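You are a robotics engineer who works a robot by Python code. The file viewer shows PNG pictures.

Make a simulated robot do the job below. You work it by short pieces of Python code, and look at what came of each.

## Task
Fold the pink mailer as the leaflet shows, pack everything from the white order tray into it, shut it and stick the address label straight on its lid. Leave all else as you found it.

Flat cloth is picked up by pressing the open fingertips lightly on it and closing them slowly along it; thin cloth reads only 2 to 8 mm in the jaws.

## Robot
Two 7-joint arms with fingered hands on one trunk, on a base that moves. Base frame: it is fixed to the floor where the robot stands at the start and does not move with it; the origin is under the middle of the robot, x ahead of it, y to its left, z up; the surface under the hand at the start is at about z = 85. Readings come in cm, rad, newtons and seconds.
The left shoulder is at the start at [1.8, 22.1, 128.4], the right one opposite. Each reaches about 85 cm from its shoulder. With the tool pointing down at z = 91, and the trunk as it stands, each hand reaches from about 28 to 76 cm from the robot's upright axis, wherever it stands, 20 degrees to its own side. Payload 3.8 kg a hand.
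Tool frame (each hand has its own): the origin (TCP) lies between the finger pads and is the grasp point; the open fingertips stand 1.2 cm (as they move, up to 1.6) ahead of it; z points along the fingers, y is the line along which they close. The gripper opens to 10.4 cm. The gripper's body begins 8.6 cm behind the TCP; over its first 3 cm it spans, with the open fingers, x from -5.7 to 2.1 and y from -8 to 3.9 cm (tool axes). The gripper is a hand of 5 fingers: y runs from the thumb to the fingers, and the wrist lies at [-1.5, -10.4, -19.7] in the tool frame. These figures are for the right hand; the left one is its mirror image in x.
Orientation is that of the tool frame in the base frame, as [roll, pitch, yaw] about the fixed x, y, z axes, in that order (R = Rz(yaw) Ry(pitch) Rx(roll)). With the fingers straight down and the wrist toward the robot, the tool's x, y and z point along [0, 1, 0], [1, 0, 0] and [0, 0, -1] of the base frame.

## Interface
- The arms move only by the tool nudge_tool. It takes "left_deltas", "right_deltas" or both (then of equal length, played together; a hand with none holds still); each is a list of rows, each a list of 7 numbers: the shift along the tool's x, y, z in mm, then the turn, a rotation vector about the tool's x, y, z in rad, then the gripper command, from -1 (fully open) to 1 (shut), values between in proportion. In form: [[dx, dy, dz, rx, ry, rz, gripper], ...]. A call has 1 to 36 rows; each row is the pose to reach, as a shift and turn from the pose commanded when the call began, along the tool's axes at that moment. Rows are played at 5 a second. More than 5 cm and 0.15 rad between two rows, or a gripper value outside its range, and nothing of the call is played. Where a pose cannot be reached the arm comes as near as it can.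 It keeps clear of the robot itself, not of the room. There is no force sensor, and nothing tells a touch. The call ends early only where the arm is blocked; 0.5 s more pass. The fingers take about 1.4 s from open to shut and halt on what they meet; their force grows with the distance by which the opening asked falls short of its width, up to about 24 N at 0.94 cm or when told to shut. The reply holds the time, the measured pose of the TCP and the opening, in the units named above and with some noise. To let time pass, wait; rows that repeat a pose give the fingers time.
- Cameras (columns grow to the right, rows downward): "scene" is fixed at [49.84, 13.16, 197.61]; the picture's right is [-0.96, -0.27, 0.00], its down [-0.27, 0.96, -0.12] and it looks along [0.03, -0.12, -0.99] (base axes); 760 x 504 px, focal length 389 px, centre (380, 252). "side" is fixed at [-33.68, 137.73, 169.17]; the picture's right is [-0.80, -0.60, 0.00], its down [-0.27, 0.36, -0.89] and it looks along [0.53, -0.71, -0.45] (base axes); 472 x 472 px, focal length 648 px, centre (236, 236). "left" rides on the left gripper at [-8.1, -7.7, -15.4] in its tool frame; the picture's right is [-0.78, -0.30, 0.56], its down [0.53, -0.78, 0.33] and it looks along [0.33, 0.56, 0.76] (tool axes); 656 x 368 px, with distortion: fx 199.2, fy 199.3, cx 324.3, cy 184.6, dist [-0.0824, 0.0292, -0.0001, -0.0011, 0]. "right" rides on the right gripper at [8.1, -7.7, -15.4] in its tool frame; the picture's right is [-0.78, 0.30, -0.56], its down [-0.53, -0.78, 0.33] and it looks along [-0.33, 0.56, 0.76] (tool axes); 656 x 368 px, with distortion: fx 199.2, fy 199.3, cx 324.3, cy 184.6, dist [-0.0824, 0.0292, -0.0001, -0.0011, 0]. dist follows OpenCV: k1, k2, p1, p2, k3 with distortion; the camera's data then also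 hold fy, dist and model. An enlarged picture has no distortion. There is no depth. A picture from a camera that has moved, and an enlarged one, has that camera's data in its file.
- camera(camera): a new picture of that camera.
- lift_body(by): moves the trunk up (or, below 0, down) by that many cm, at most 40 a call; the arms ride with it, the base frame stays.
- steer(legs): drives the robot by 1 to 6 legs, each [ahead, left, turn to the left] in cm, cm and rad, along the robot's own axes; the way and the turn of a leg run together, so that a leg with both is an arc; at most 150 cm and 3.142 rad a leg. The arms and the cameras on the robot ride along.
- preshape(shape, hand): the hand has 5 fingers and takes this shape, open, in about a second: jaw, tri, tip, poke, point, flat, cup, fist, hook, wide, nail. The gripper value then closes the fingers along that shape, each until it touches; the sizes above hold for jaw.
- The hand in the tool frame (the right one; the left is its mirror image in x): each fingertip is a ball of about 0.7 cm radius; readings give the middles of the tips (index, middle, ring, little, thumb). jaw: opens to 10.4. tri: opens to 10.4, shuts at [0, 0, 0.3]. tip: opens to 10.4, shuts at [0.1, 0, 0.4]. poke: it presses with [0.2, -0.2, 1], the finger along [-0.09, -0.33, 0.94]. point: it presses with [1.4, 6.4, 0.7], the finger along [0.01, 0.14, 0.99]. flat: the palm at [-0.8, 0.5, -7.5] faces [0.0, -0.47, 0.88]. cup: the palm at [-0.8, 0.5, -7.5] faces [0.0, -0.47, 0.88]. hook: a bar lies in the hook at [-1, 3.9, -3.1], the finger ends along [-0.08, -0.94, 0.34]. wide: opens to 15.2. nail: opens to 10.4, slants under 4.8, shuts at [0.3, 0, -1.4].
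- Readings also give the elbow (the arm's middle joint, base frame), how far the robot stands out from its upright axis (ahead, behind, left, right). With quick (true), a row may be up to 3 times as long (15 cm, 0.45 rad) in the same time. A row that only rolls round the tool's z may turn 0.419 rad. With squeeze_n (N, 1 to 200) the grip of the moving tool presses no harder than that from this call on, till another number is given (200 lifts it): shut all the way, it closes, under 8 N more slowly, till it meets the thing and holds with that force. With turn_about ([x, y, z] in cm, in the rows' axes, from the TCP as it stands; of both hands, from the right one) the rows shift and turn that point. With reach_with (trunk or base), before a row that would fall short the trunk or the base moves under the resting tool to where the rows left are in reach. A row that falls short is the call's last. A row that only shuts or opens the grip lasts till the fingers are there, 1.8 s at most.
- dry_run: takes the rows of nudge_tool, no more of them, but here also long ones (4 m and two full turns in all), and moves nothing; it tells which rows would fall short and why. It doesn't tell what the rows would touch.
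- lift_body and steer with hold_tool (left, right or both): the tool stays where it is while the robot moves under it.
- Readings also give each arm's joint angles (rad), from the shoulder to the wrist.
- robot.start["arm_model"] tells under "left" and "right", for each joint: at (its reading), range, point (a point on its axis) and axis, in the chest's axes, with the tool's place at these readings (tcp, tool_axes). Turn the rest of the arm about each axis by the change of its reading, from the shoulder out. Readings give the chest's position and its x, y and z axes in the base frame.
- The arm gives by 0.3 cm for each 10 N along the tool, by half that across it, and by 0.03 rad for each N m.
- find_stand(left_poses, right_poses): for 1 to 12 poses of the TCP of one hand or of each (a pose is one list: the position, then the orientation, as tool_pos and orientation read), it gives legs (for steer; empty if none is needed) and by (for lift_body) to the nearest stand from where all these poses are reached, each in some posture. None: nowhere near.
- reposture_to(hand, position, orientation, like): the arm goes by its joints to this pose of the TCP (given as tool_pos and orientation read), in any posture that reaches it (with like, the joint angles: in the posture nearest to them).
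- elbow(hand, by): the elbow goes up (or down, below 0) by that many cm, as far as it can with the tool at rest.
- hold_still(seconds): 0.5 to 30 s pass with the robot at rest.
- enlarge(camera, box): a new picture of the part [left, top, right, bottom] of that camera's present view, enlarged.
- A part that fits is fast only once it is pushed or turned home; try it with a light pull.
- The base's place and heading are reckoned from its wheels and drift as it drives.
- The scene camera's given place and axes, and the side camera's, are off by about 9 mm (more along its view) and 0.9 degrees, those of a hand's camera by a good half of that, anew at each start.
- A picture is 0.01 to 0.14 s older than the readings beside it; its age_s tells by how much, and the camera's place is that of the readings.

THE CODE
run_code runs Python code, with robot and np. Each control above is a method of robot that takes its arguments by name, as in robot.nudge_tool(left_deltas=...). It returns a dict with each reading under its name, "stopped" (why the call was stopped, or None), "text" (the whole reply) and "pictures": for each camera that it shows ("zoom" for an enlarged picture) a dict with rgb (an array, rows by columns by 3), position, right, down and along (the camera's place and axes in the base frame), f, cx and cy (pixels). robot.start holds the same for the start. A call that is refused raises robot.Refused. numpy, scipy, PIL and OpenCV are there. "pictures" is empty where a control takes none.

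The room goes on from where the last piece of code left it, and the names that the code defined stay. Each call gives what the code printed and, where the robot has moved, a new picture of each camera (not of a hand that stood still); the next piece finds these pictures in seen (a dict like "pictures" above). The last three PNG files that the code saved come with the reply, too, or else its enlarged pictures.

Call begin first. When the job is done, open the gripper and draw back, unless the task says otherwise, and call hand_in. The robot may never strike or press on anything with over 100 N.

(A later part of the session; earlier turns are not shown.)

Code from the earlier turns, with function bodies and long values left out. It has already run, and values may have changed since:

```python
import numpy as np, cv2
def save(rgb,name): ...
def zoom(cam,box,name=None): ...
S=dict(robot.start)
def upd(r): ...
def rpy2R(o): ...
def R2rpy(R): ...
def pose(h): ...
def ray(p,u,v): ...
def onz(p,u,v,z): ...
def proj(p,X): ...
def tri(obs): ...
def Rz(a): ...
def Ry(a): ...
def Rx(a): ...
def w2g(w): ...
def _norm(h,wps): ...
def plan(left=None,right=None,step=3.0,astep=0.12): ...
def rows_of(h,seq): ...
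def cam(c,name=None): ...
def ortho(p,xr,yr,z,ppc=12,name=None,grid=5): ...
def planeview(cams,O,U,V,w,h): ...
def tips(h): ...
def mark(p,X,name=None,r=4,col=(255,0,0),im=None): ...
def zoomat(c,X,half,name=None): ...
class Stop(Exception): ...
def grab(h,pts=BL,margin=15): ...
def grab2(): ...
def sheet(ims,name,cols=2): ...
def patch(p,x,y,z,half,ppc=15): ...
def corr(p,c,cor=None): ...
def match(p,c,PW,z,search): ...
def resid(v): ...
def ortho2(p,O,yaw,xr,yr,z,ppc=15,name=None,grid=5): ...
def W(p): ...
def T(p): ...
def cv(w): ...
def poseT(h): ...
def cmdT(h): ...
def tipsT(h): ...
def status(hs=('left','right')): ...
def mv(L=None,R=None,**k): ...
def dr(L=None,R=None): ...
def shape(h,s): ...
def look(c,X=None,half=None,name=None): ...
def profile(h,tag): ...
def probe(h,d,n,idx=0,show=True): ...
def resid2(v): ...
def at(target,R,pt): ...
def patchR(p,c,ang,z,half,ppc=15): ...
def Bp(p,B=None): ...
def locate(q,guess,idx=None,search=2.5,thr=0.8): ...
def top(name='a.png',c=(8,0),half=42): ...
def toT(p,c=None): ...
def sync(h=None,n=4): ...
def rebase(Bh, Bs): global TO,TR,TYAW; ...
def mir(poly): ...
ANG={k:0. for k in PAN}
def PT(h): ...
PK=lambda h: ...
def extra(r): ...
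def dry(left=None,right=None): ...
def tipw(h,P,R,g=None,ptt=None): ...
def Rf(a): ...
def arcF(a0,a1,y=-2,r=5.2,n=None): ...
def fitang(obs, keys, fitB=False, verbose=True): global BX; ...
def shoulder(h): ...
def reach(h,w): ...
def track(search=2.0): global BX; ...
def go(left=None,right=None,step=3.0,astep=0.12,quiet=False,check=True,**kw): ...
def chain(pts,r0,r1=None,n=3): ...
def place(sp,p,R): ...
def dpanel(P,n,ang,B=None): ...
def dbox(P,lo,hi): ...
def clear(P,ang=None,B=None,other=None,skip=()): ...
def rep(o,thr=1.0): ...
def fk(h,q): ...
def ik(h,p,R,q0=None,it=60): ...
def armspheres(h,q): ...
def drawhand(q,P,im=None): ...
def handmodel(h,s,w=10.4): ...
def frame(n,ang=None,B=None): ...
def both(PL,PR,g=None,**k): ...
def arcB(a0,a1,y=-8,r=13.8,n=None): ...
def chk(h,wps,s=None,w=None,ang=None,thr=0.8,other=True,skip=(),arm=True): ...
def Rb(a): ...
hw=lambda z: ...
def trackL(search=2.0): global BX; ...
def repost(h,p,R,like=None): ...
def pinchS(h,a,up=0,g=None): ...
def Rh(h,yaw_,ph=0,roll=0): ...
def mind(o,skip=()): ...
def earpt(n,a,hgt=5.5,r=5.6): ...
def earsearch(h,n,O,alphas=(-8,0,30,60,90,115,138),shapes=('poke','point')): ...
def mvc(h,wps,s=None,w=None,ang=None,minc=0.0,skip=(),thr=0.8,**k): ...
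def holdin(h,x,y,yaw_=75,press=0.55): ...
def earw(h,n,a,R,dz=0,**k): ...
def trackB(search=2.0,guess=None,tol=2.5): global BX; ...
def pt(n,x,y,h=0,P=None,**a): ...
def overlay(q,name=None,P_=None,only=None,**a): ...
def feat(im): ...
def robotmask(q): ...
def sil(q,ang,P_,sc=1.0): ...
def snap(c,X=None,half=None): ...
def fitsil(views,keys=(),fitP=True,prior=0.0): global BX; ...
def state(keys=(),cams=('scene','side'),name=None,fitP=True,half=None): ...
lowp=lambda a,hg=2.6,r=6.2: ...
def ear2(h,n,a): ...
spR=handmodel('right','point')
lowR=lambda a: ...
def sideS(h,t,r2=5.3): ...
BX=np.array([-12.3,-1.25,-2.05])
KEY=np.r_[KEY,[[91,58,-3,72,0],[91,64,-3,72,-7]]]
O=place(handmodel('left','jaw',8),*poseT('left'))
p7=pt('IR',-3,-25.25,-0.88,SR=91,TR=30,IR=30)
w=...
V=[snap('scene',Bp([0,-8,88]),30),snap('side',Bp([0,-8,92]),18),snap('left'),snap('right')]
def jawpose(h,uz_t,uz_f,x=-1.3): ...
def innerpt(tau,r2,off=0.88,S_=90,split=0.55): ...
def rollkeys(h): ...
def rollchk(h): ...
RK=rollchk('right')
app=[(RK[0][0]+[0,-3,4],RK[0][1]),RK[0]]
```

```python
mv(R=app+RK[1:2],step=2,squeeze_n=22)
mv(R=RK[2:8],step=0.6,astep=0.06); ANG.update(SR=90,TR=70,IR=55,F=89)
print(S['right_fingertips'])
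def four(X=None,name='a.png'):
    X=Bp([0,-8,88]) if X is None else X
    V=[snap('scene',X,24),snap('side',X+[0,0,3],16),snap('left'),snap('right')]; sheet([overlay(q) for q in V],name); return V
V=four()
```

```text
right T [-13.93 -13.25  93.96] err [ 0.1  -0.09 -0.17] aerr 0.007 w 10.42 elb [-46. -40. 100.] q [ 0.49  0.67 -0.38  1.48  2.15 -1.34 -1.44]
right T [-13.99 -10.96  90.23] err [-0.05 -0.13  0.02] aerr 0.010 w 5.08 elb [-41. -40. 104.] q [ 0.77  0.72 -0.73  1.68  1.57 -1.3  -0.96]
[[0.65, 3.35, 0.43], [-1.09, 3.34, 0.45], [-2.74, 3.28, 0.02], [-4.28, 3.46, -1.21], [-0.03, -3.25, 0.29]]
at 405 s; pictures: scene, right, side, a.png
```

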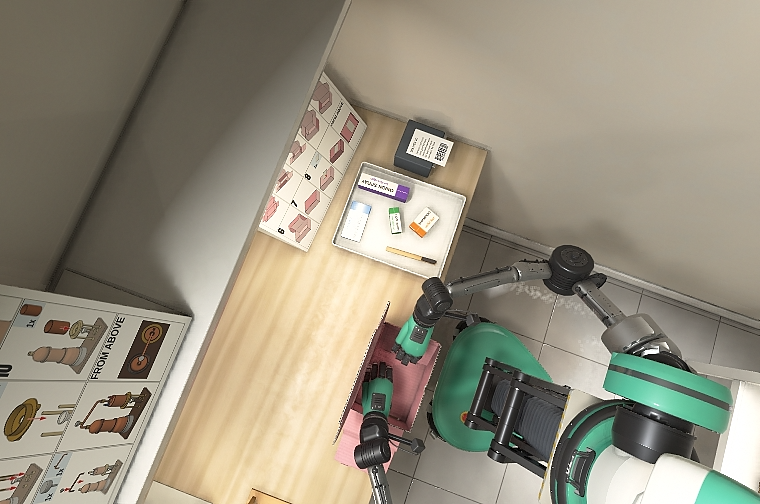

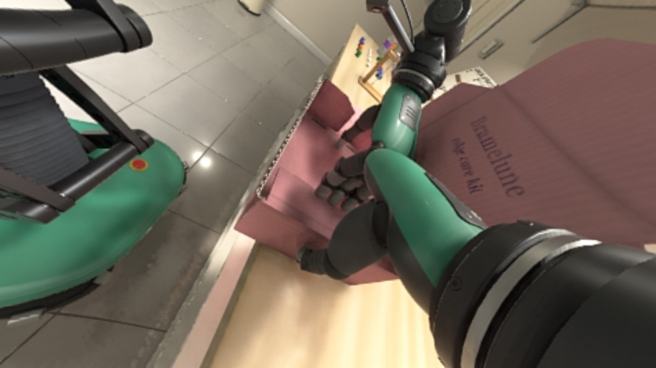

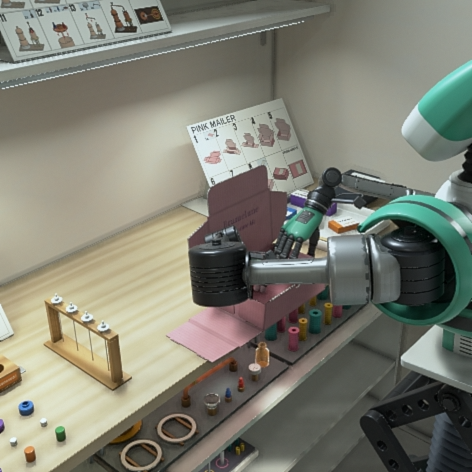

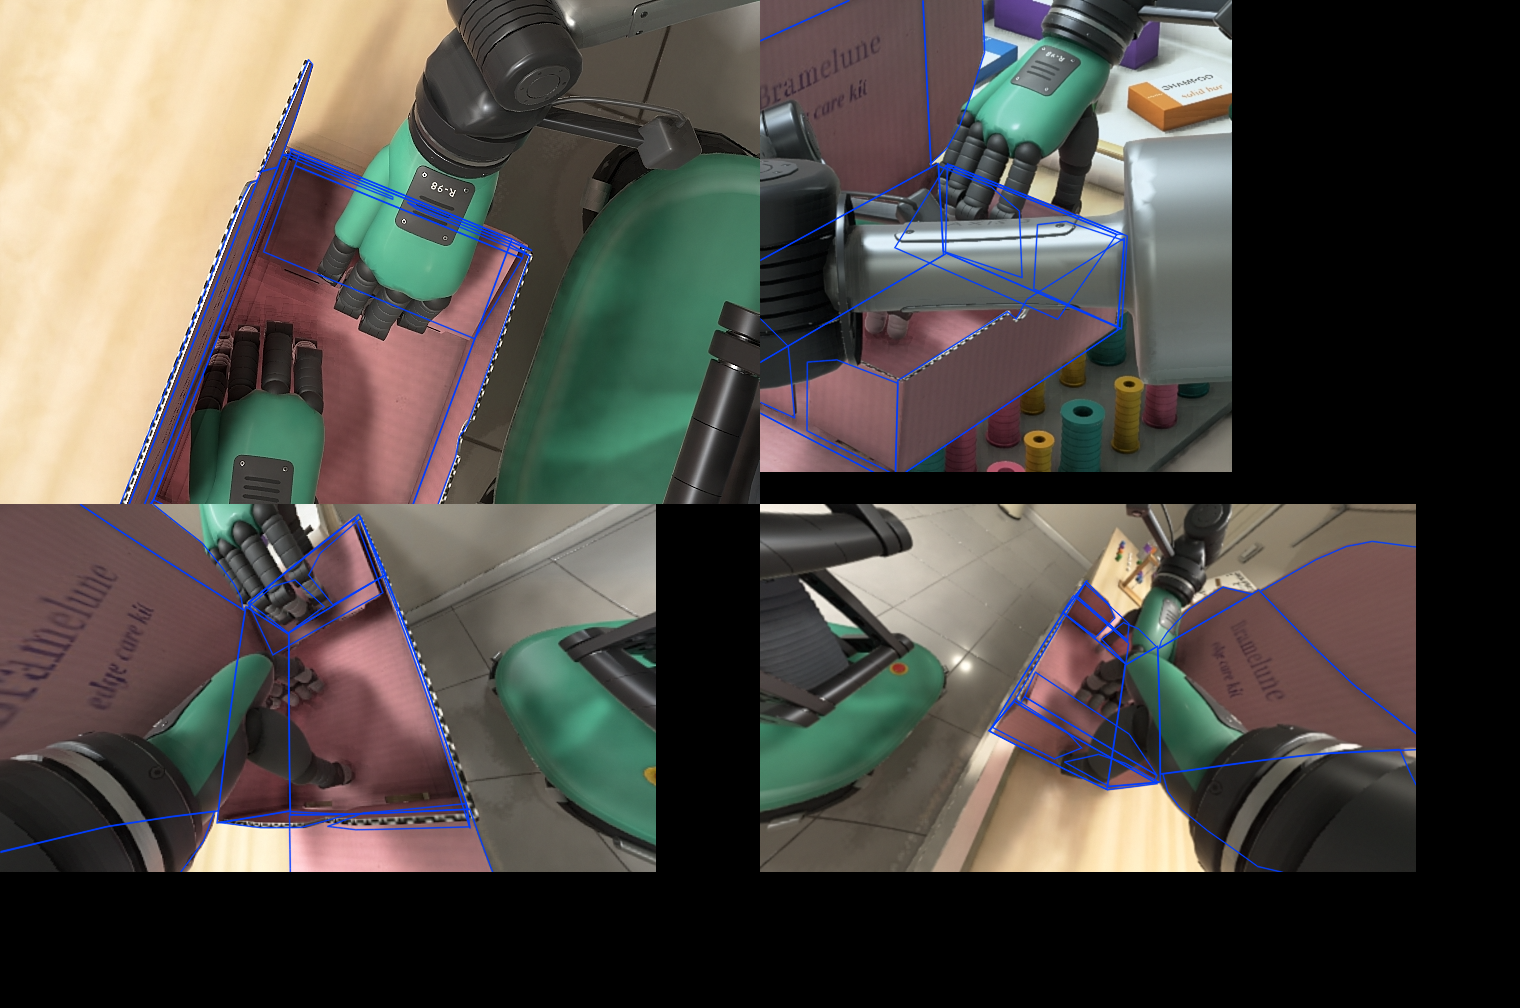

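```python
sh=Rz(BX[2])@[0,0.2,0]
RK2=[(w[0]+sh,w[1],w[2]) for w in RK]
mv(R=RK2[8:11],step=0.5,astep=0.06); ANG.update(SR=90,TR=85,IR=75)
print(S['right_fingertips']); V=[snap('scene',Bp([0,-8,88]),24),snap('left',Bp([0,-10,87]),11),snap('left'),snap('right',Bp([-4,-11,88]),10)]; sheet([overlay(V[0]),V[1],overlay(V[2]),V[3]],'a.png')
```

```text
right T [-14.03 -11.88  88.39] err [-0.05 -0.15  0.  ] aerr 0.002 w 2.84 elb [-40. -40. 104.] q [ 0.84  0.7  -0.83  1.67  1.43 -1.36 -0.87]
[[0.67, 1.74, 0.24], [-1.15, 2.06, 0.21], [-2.7, 1.94, -0.08], [-4.33, 2.06, -1.15], [0.02, -1.88, 0.24]]
at 407 s; pictures: scene, right, side, a.png
```

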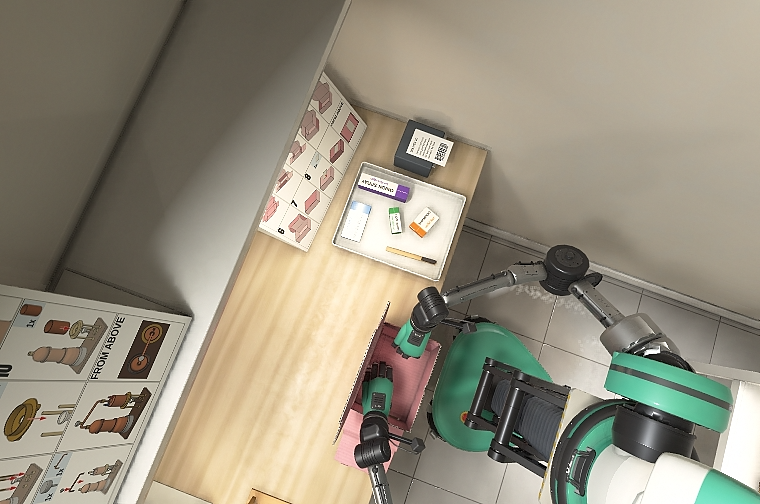

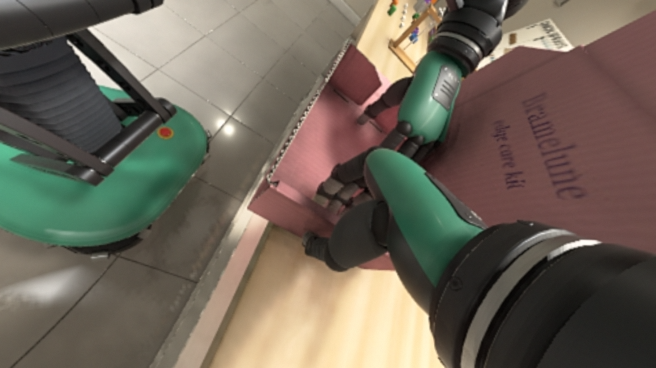

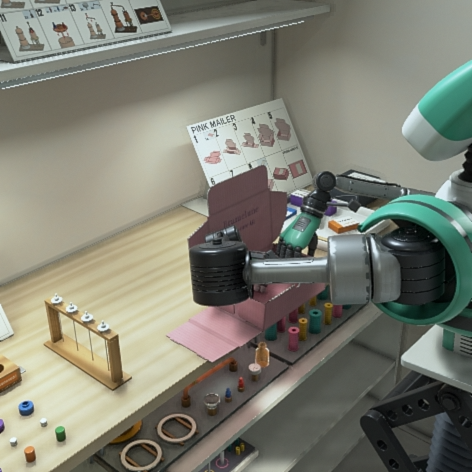

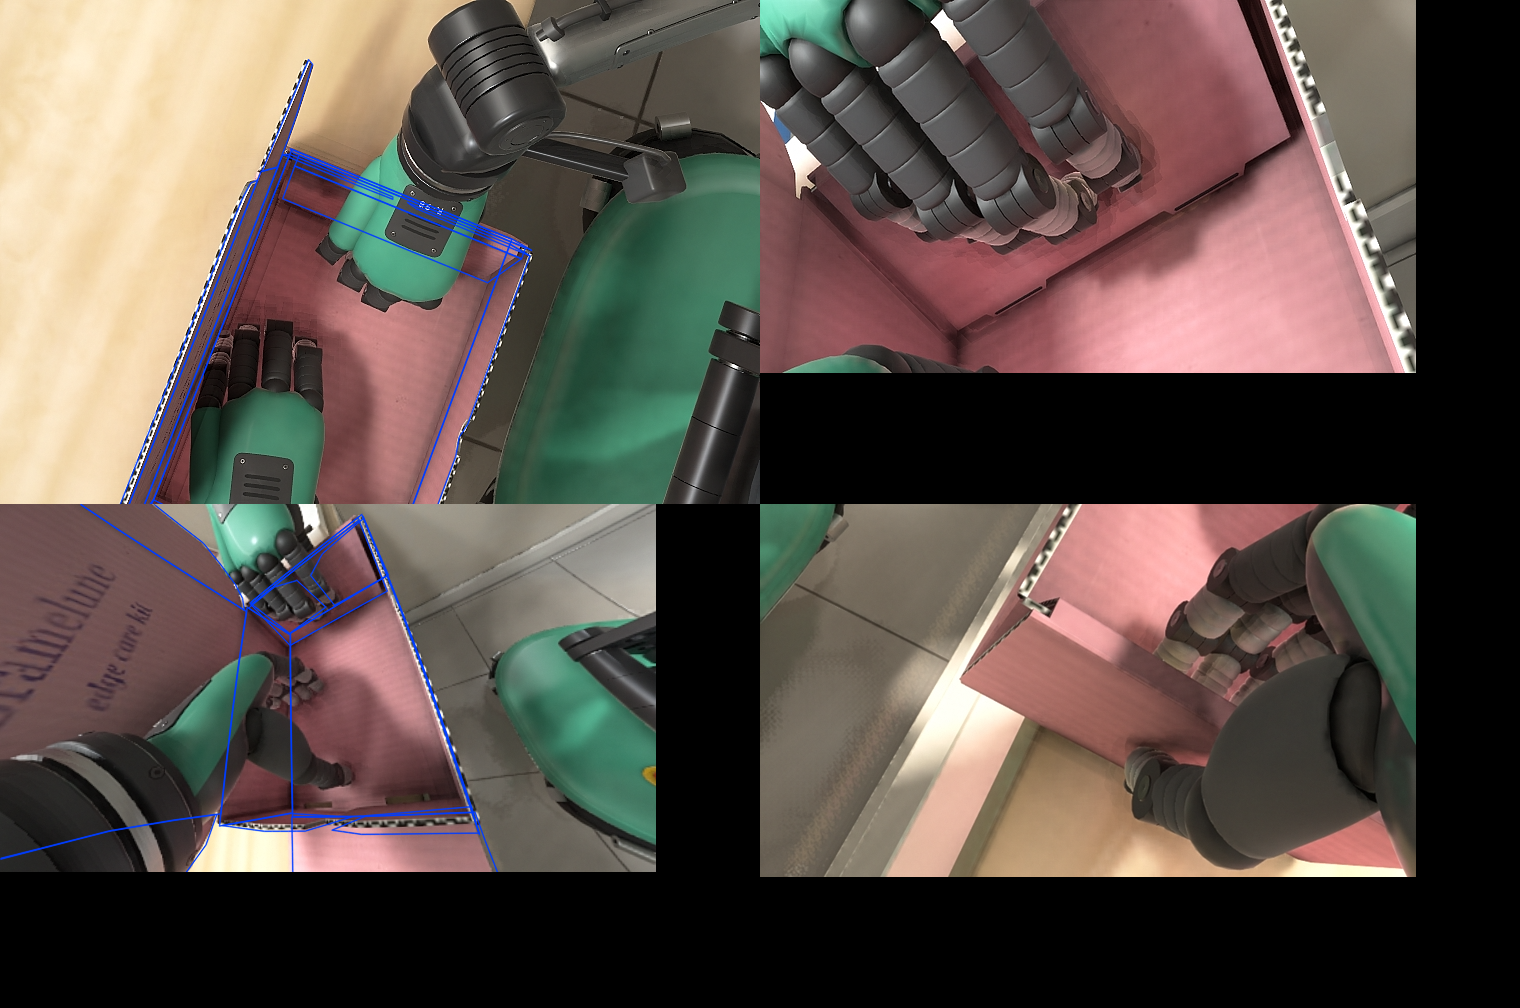

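```python
sh=Rz(BX[2])@[0,0.42,0]
RK2=[(w[0]+sh,w[1],w[2]) for w in RK]
Rfin=Rh('right',90,-4); Pfin=Bp([-1.3,-11.95+0.35+0.42,88.1])
mv(R=[RK2[11],(Pfin,Rfin,w2g(1.0)),(Pfin,Rfin,w2g(0.4)),(Pfin,Rfin,1.),(Pfin,Rfin,1.)],step=0.4,astep=0.06); ANG.update(SR=90,TR=90,IR=90)
print(S['right_fingertips']); V=[snap('scene',Bp([0,-8,88]),24),snap('left',Bp([0,-10,87]),11),snap('left'),snap('right',Bp([-4,-11,88]),10)]; sheet([overlay(V[0]),V[1],overlay(V[2]),V[3]],'a.png')
```

```text
right T [-13.9  -12.24  88.46] err [0.1  0.14 0.36] aerr 0.010 w 2.26 elb [-40. -40. 105.] q [ 0.86  0.72 -0.85  1.67  1.45 -1.35 -0.88]
[[0.67, 1.74, 0.24], [-1.1, 1.91, 0.3], [-2.73, 1.73, 0.1], [-4.2, 1.66, -1.17], [0.05, -1.62, 0.15]]
at 408 s; pictures: scene, right, side, a.png
```

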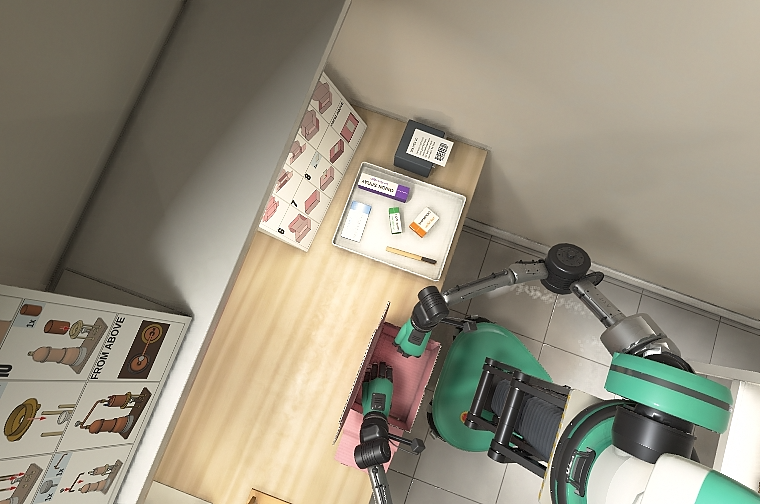

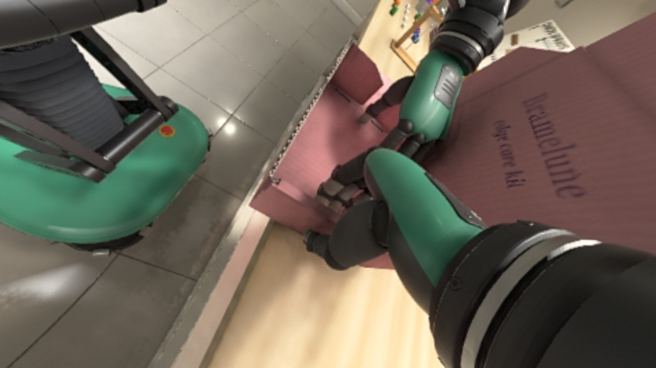

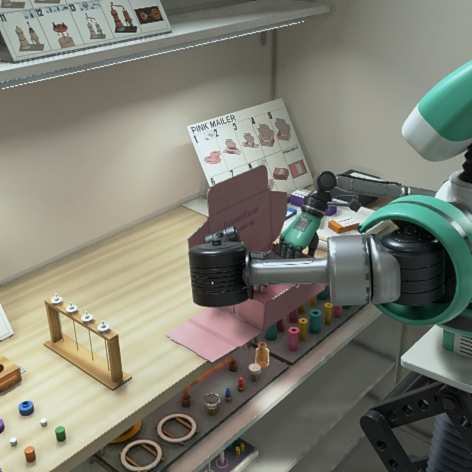

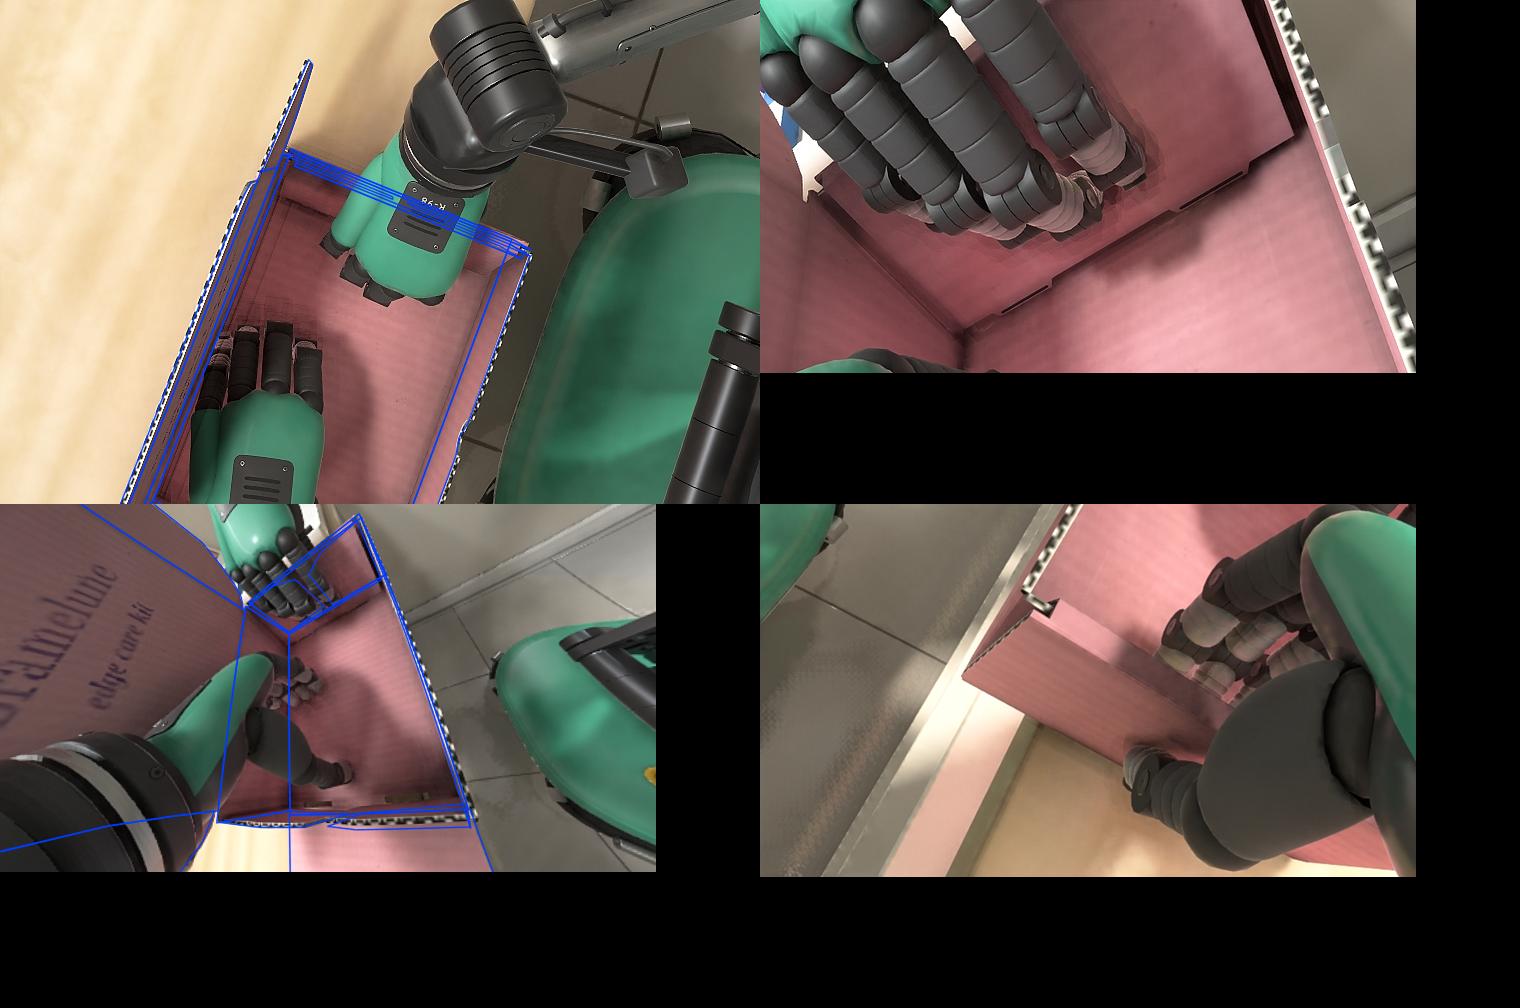

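```python
for dz in(0.3,0.6,0.9):
    mv(R=[(Pfin+[0,0,dz],Rfin,1.),(None,None,1.)],squeeze_n=200); print(S['right_fingertips'])
    if S['right_grip_width']<1.3: break
V=[snap('scene',Bp([0,-8,88]),24),snap('left',Bp([0,-10,87]),11),snap('left'),snap('right',Bp([-4,-11,88]),10)]; sheet([overlay(V[0]),V[1],overlay(V[2]),V[3]],'a.png')
```

```text
right T [-13.89 -12.28  88.51] err [0.11 0.1  0.11] aerr 0.007 w 2.19 elb [-39. -40. 105.] q [ 0.86  0.72 -0.85  1.68  1.45 -1.36 -0.87]
[[0.67, 1.74, 0.24], [-1.1, 1.91, 0.3], [-2.73, 1.73, 0.1], [-4.2, 1.66, -1.17], [0.01, -1.54, 0.22]]
right T [-14.01 -12.47  88.49] err [-0.01 -0.09 -0.21] aerr 0.007 w 2.17 elb [-39. -40. 105.] q [ 0.86  0.72 -0.85  1.68  1.45 -1.36 -0.87]
[[0.6, 1.7, 0.34], [-1.16, 1.85, 0.29], [-2.73, 1.73, 0.1], [-4.2, 1.66, -1.17], [0.01, -1.54, 0.22]]
right T [-13.93 -12.53  88.75] err [ 0.07 -0.16 -0.25] aerr 0.005 w 1.67 elb [-40. -40. 105.] q [ 0.86  0.72 -0.85  1.68  1.45 -1.36 -0.87]
[[0.66, 1.52, 0.39], [-1.05, 1.66, 0.36], [-2.67, 1.48, -0.07], [-4.27, 1.48, -1.13], [-0.02, -1.41, 0.22]]
at 412 s; pictures: scene, right, side, a.png
```

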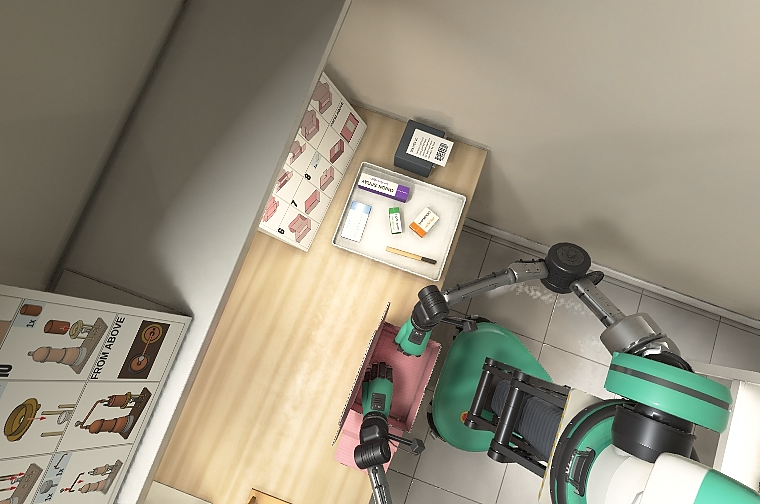

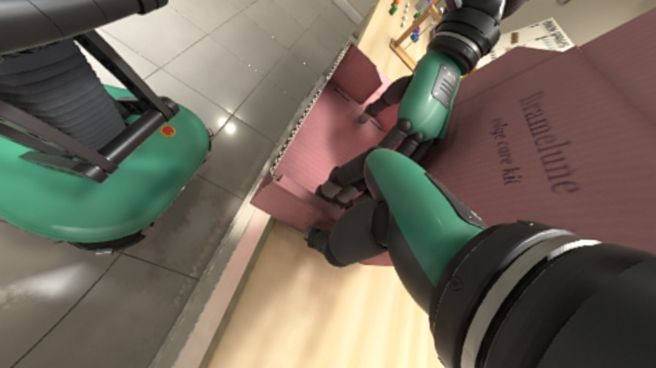

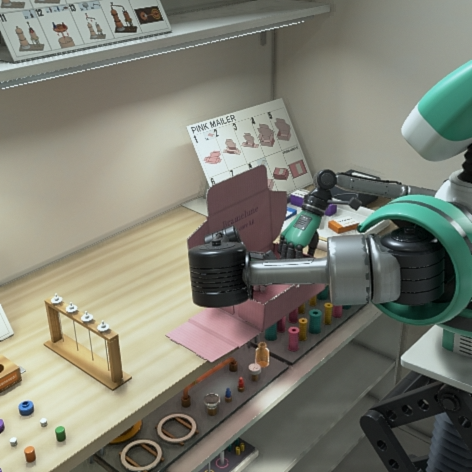

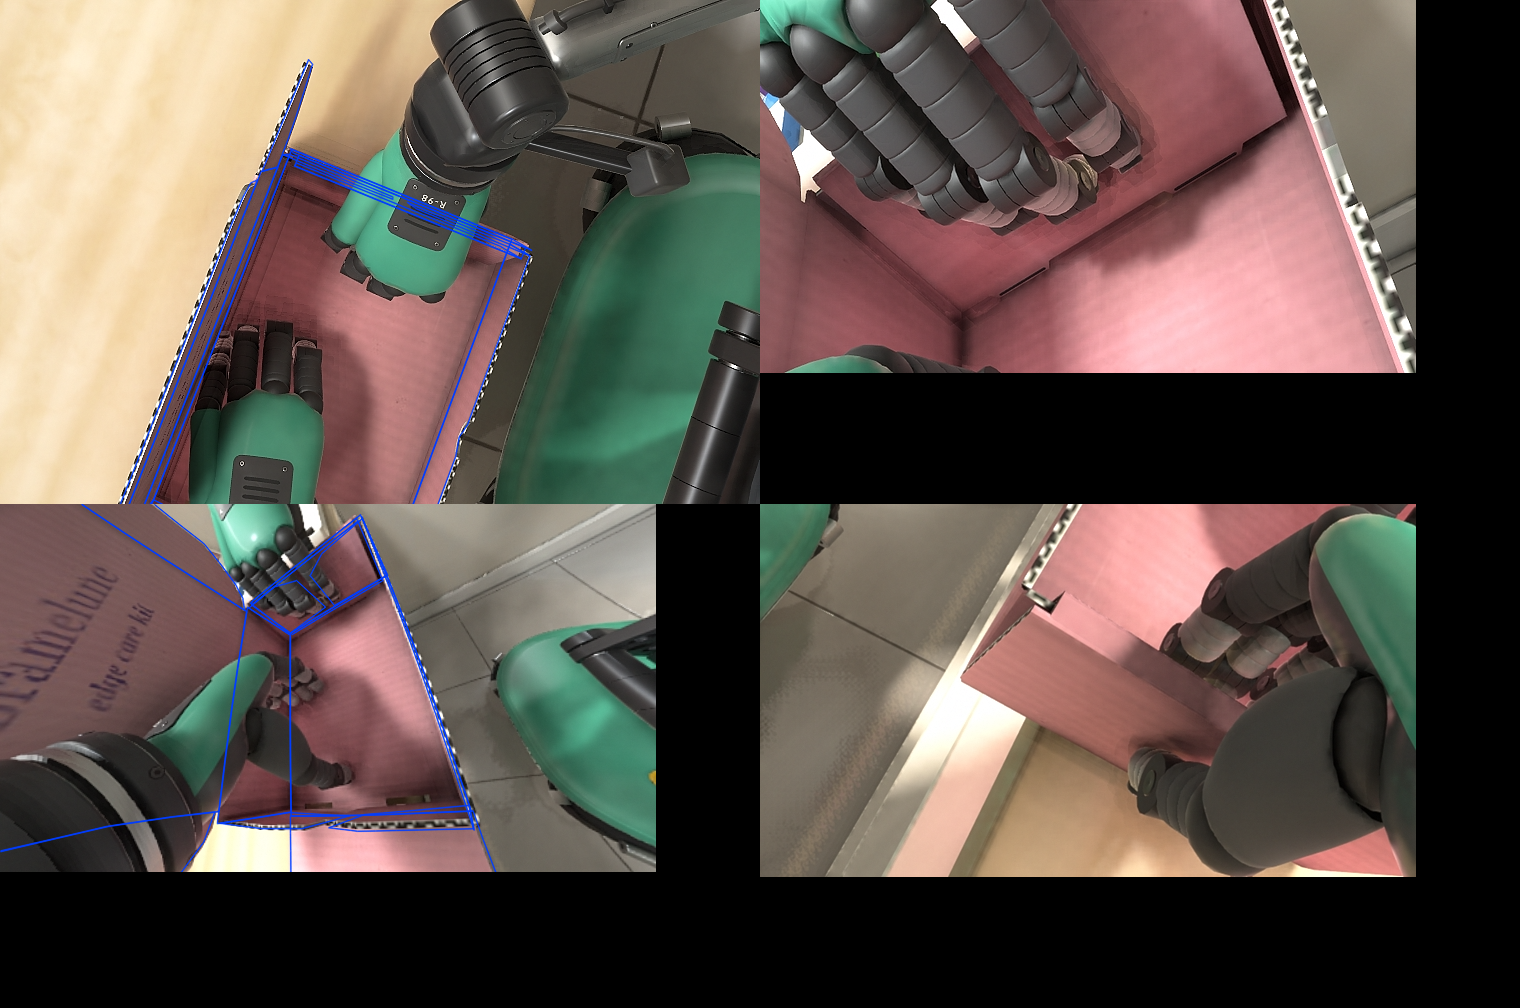

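```python
upd(robot.hold_still(seconds=1.5)); status(['right'])
for dz in(1.1,1.3):
    if S['right_grip_width']<1.05: break
    mv(R=[(Pfin+[0,-0.05,dz],Rfin,1.),(None,None,1.)]); print(S['right_fingertips'])
V=[snap('scene',Bp([0,-8,88]),24),snap('left',Bp([0,-10,87]),11),snap('left'),snap('right',Bp([-4,-11,88]),10)]; sheet([overlay(V[0]),V[1],overlay(V[2]),V[3]],'a.png')
```

```text
right T [-13.98 -12.59  88.7 ] err [ 0.02 -0.21 -0.3 ] aerr 0.006 w 1.16 elb [-40. -40. 105.] q [ 0.86  0.72 -0.85  1.68  1.45 -1.36 -0.87]
right T [-14.07 -12.62  88.81] err [-0.07 -0.2  -0.39] aerr 0.007 w 0.96 elb [-40. -40. 105.] q [ 0.86  0.72 -0.84  1.68  1.45 -1.37 -0.86]
[[0.42, 1.01, 0.37], [-1.09, 1.18, 0.23], [-2.6, 1.26, -0.11], [-4.14, 1.11, -1.36], [0.05, -0.93, 0.03]]
at 415 s; pictures: scene, right, left, side, a.png
```

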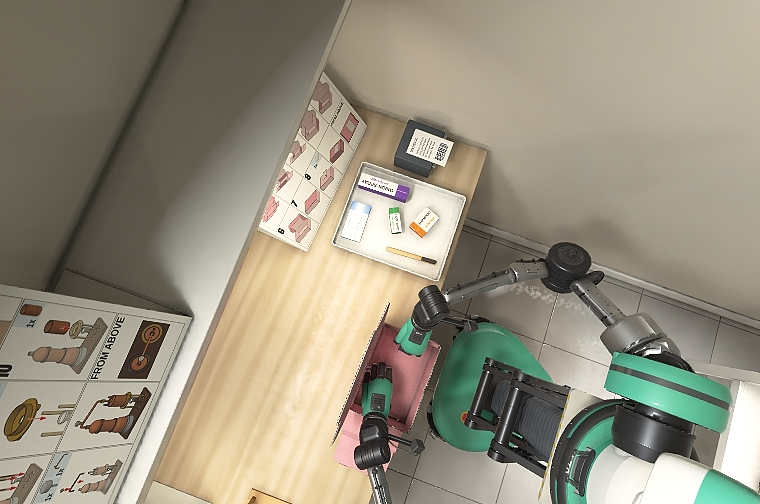

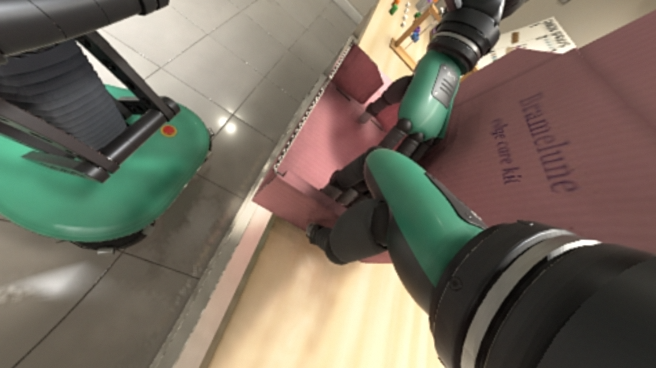

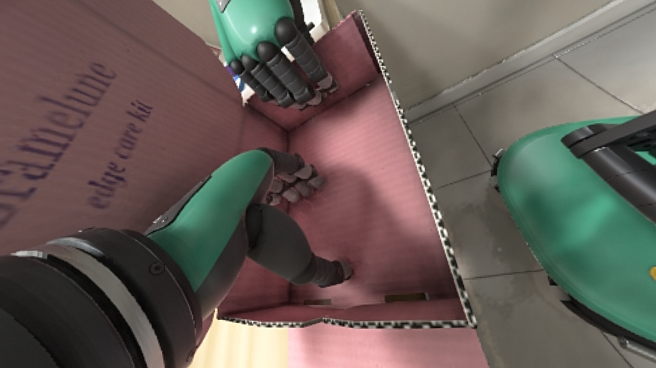

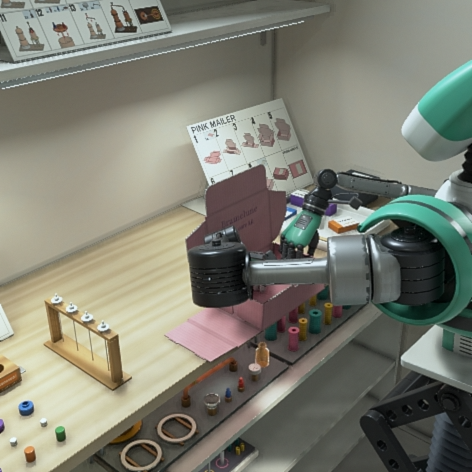

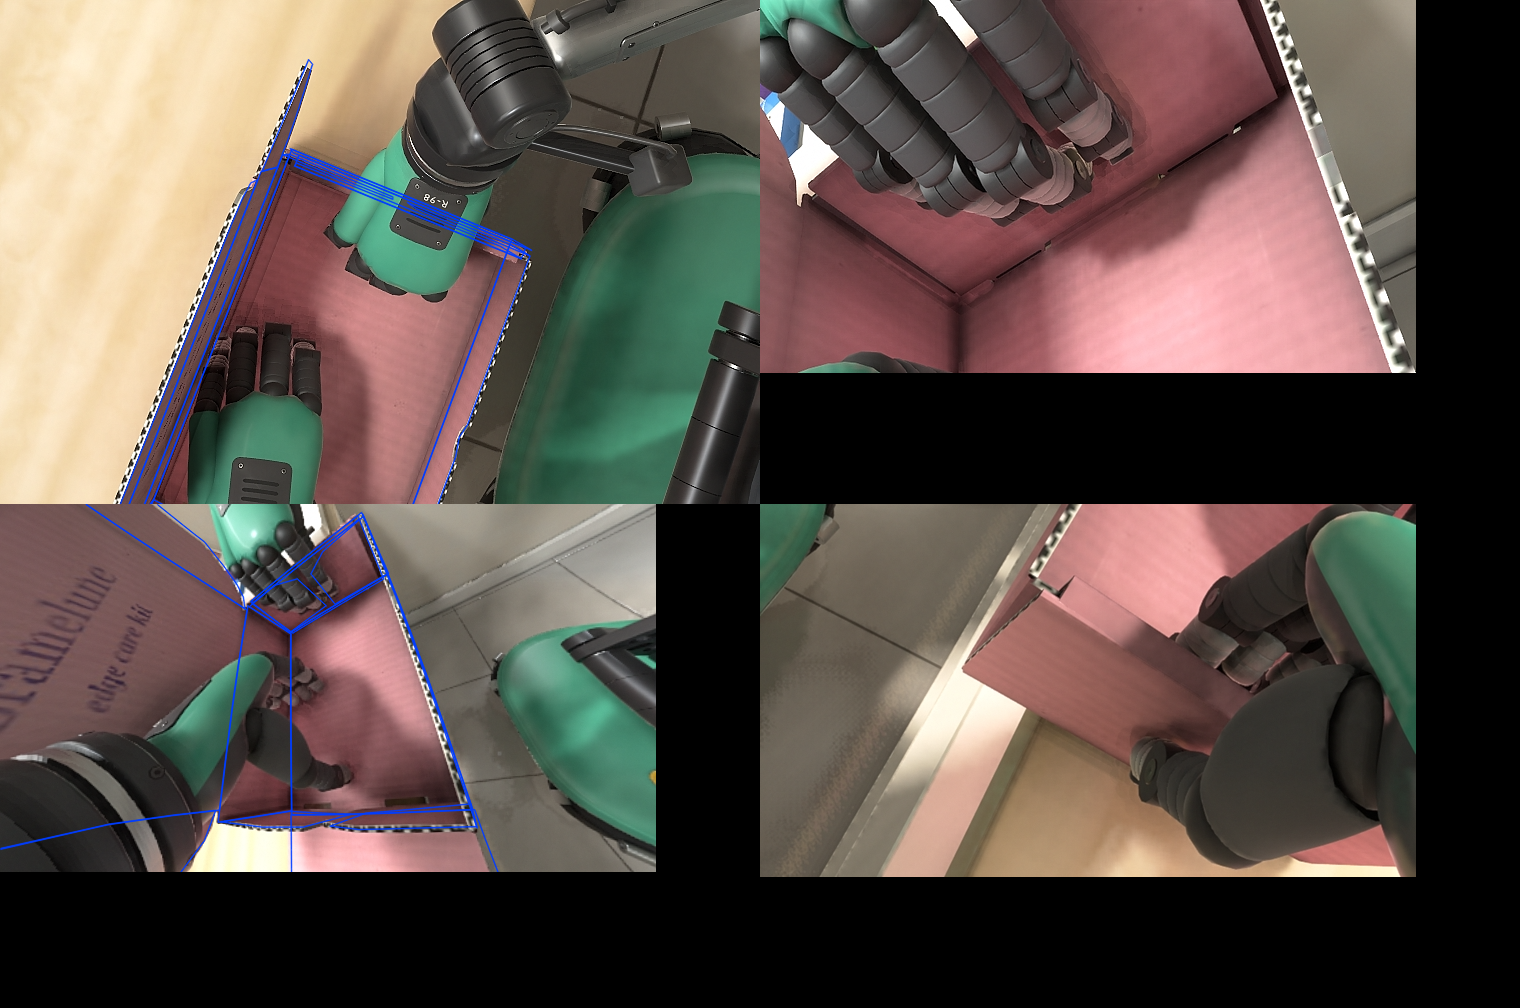

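```python
status()
print(BX, ANG)
print(Pfin, Rfin)
four()
```

```text
left T [-10.16   2.88  86.5 ] err [-0.01 -0.02  0.8 ] aerr 0.018 w 7.62 elb [-32.  38. 116.] q [ 1.52  0.66 -1.81  1.56  1.85 -0.67 -0.64]
right T [-14.07 -12.62  88.81] err [-0.07 -0.2  -0.39] aerr 0.007 w 0.96 elb [-40. -40. 105.] q [ 0.86  0.72 -0.84  1.68  1.45 -1.37 -0.86]
[-12.3   -1.25  -2.05] {'base': 0, 'F': 89, 'B': 85, 'FL': 88, 'FR': 90, 'BL': 88, 'BR': 90, 'lid': 0.606583509909397, 'DL': -0.6071316407756795, 'DR': 0.0, 'tuck': 0.0, 'SL': 0.0, 'SR': 90, 'TL': 0.0, 'TR': 90, 'IL': 0.0, 'IR': 90}
[-14.   -12.38  88.1 ] [[-1.    0.04 -0.  ]
 [ 0.04  1.   -0.07]
 [ 0.   -0.07 -1.  ]]
at 415 s; pictures: a.png
```

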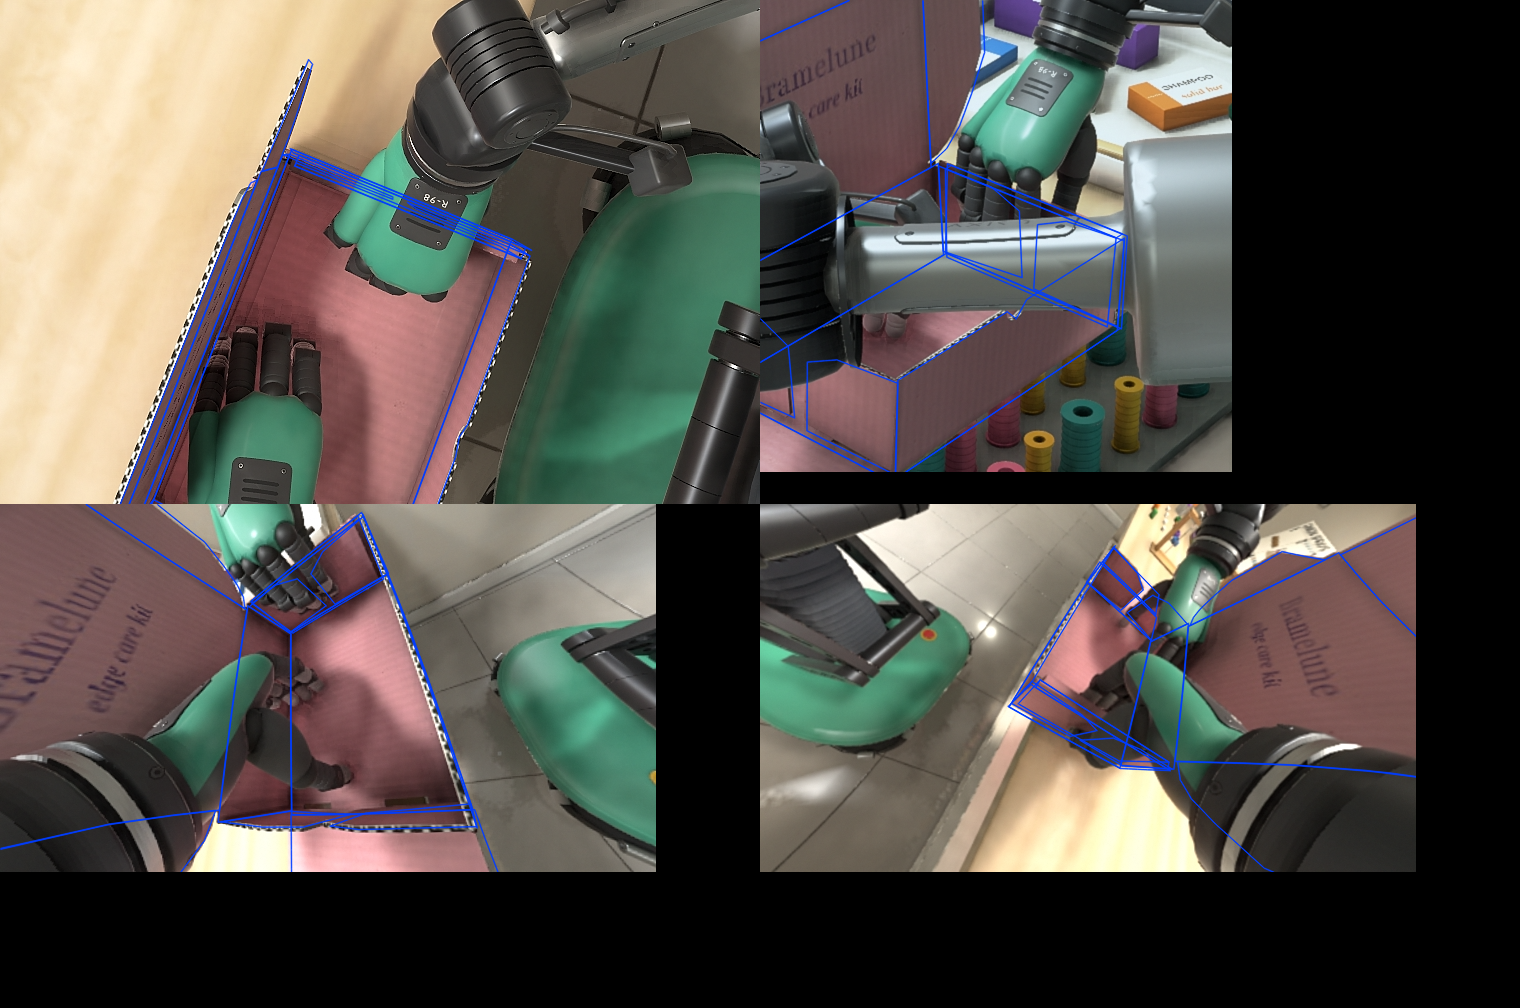

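```python
a=look('left',Bp([0,-11.2,86]),9)
mv(R=[(Pfin+[0,-0.05,0.7],Rfin),(Pfin+[0,-0.05,0.4],Rfin),(Pfin+[0,-0.05,0.2],Rfin)],step=0.3)
b=look('left',Bp([0,-11.2,86]),9)
c=look('scene',Bp([0,-11.2,86]),10)
sheet([a['rgb'],b['rgb'],c['rgb']],'a.png')
```

```text
right T [-13.9  -12.64  88.48] err [ 0.1  -0.21  0.18] aerr 0.009 w 0.8 elb [-40. -40. 105.] q [ 0.85  0.72 -0.85  1.68  1.44 -1.36 -0.87]
at 416 s; pictures: scene, right, left, side, a.png
```

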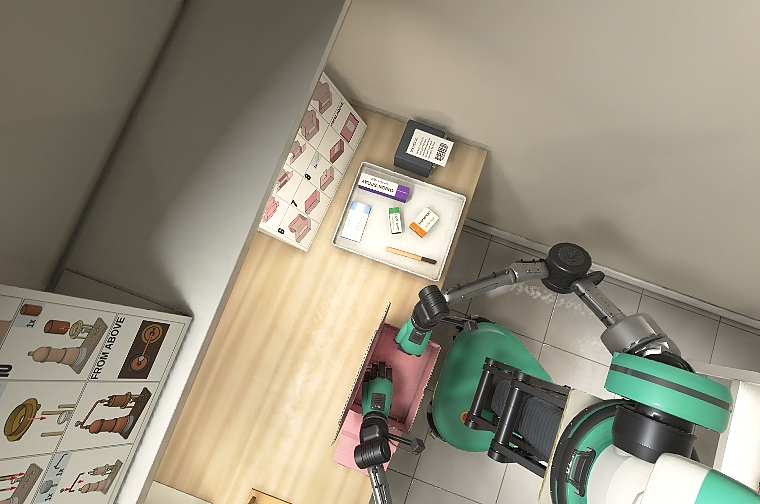

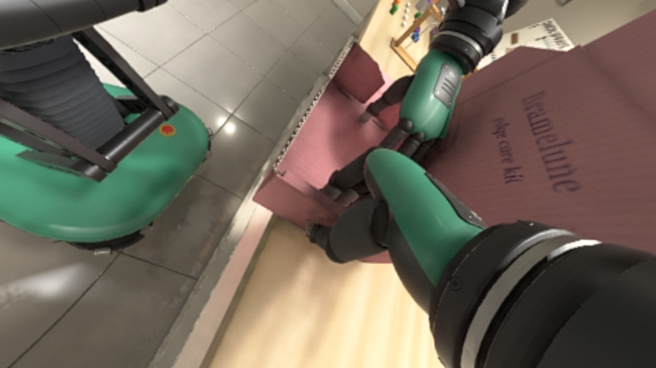

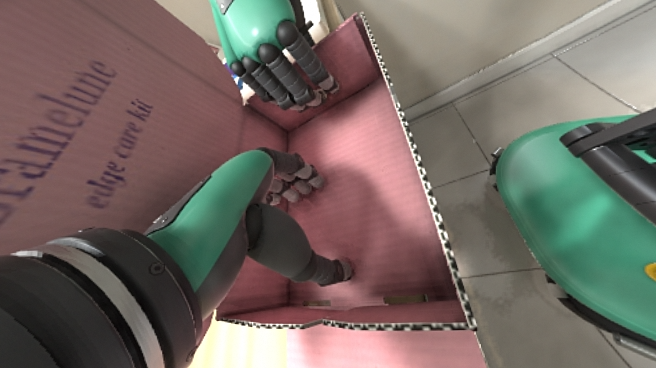

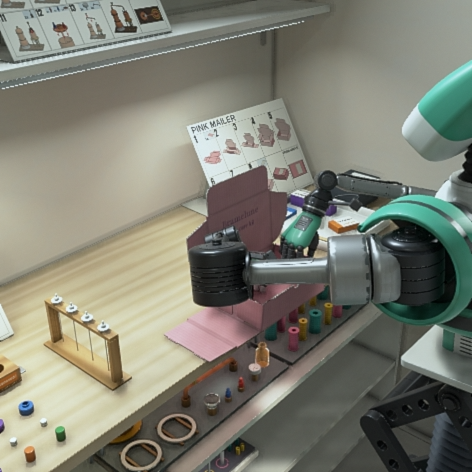

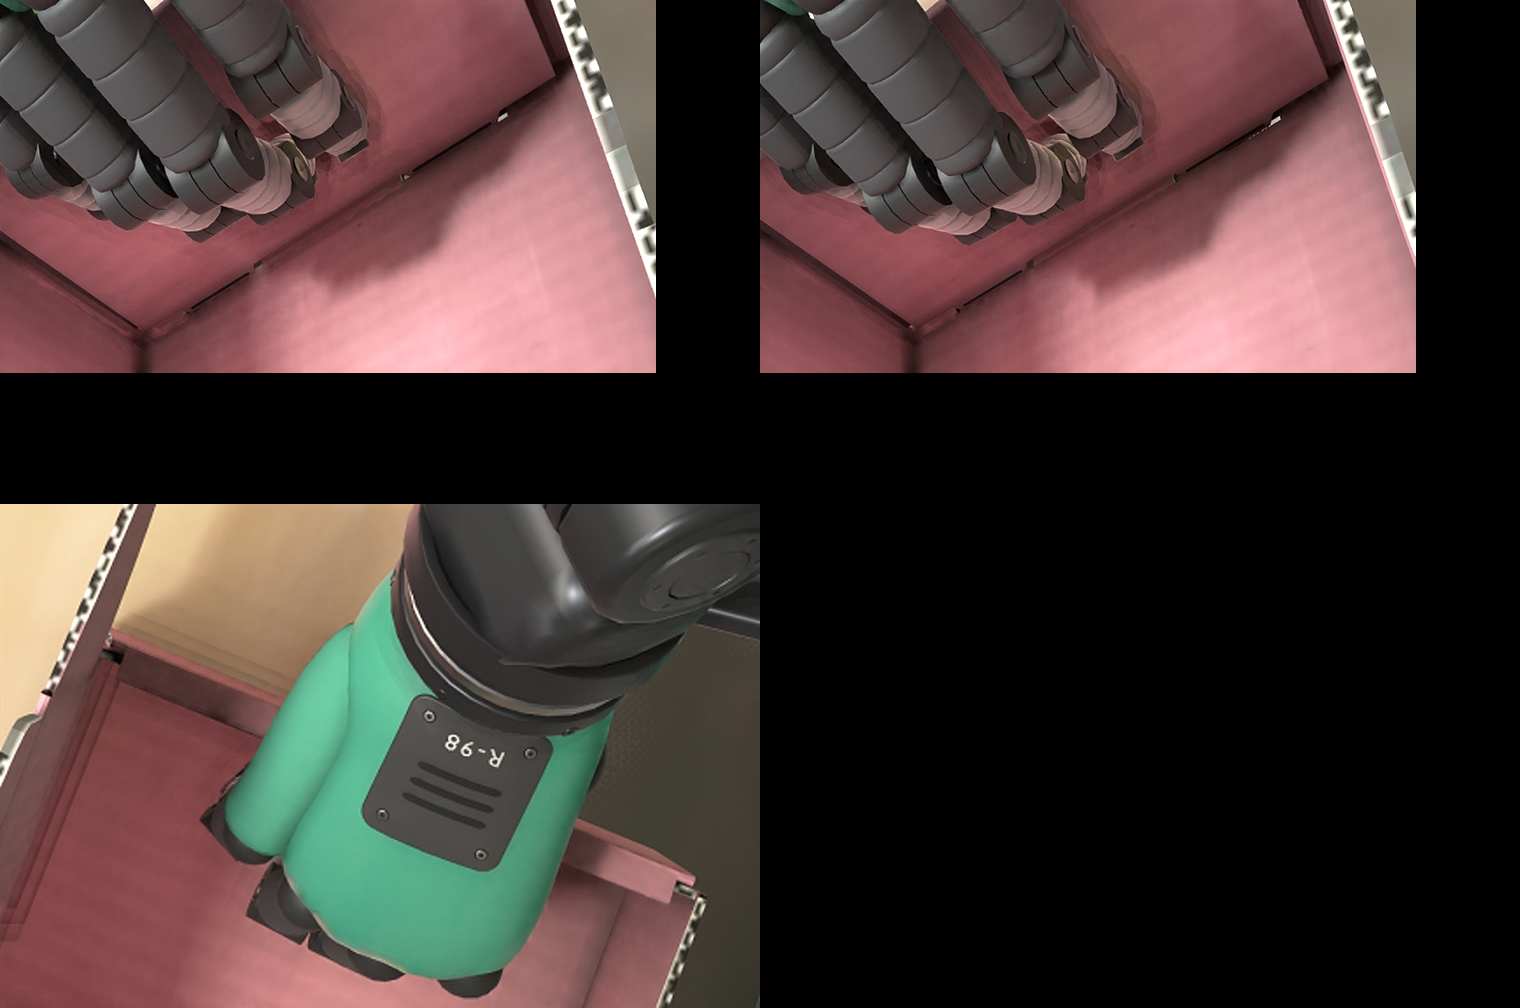

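```python
P_=Pfin+[0,-0.2,0.3]
mv(R=[(P_,Rfin,w2g(1.0)),(P_,Rfin,w2g(1.6)),(P_,Rfin,w2g(2.4)),(P_,Rfin,w2g(3.2))],step=0.3)
b=look('left',Bp([0,-11.2,86]),9)
c=look('scene',Bp([0,-11.2,86]),10)
d=look('side',Bp([0,-11.2,89]),10)
sheet([b['rgb'],c['rgb'],d['rgb']],'a.png')
```

```text
right T [-13.91 -12.69  88.16] err [ 0.09 -0.12 -0.24] aerr 0.005 w 3.2 elb [-40. -40. 105.] q [ 0.85  0.72 -0.85  1.68  1.44 -1.36 -0.87]
at 418 s; pictures: scene, right, side, a.png
```

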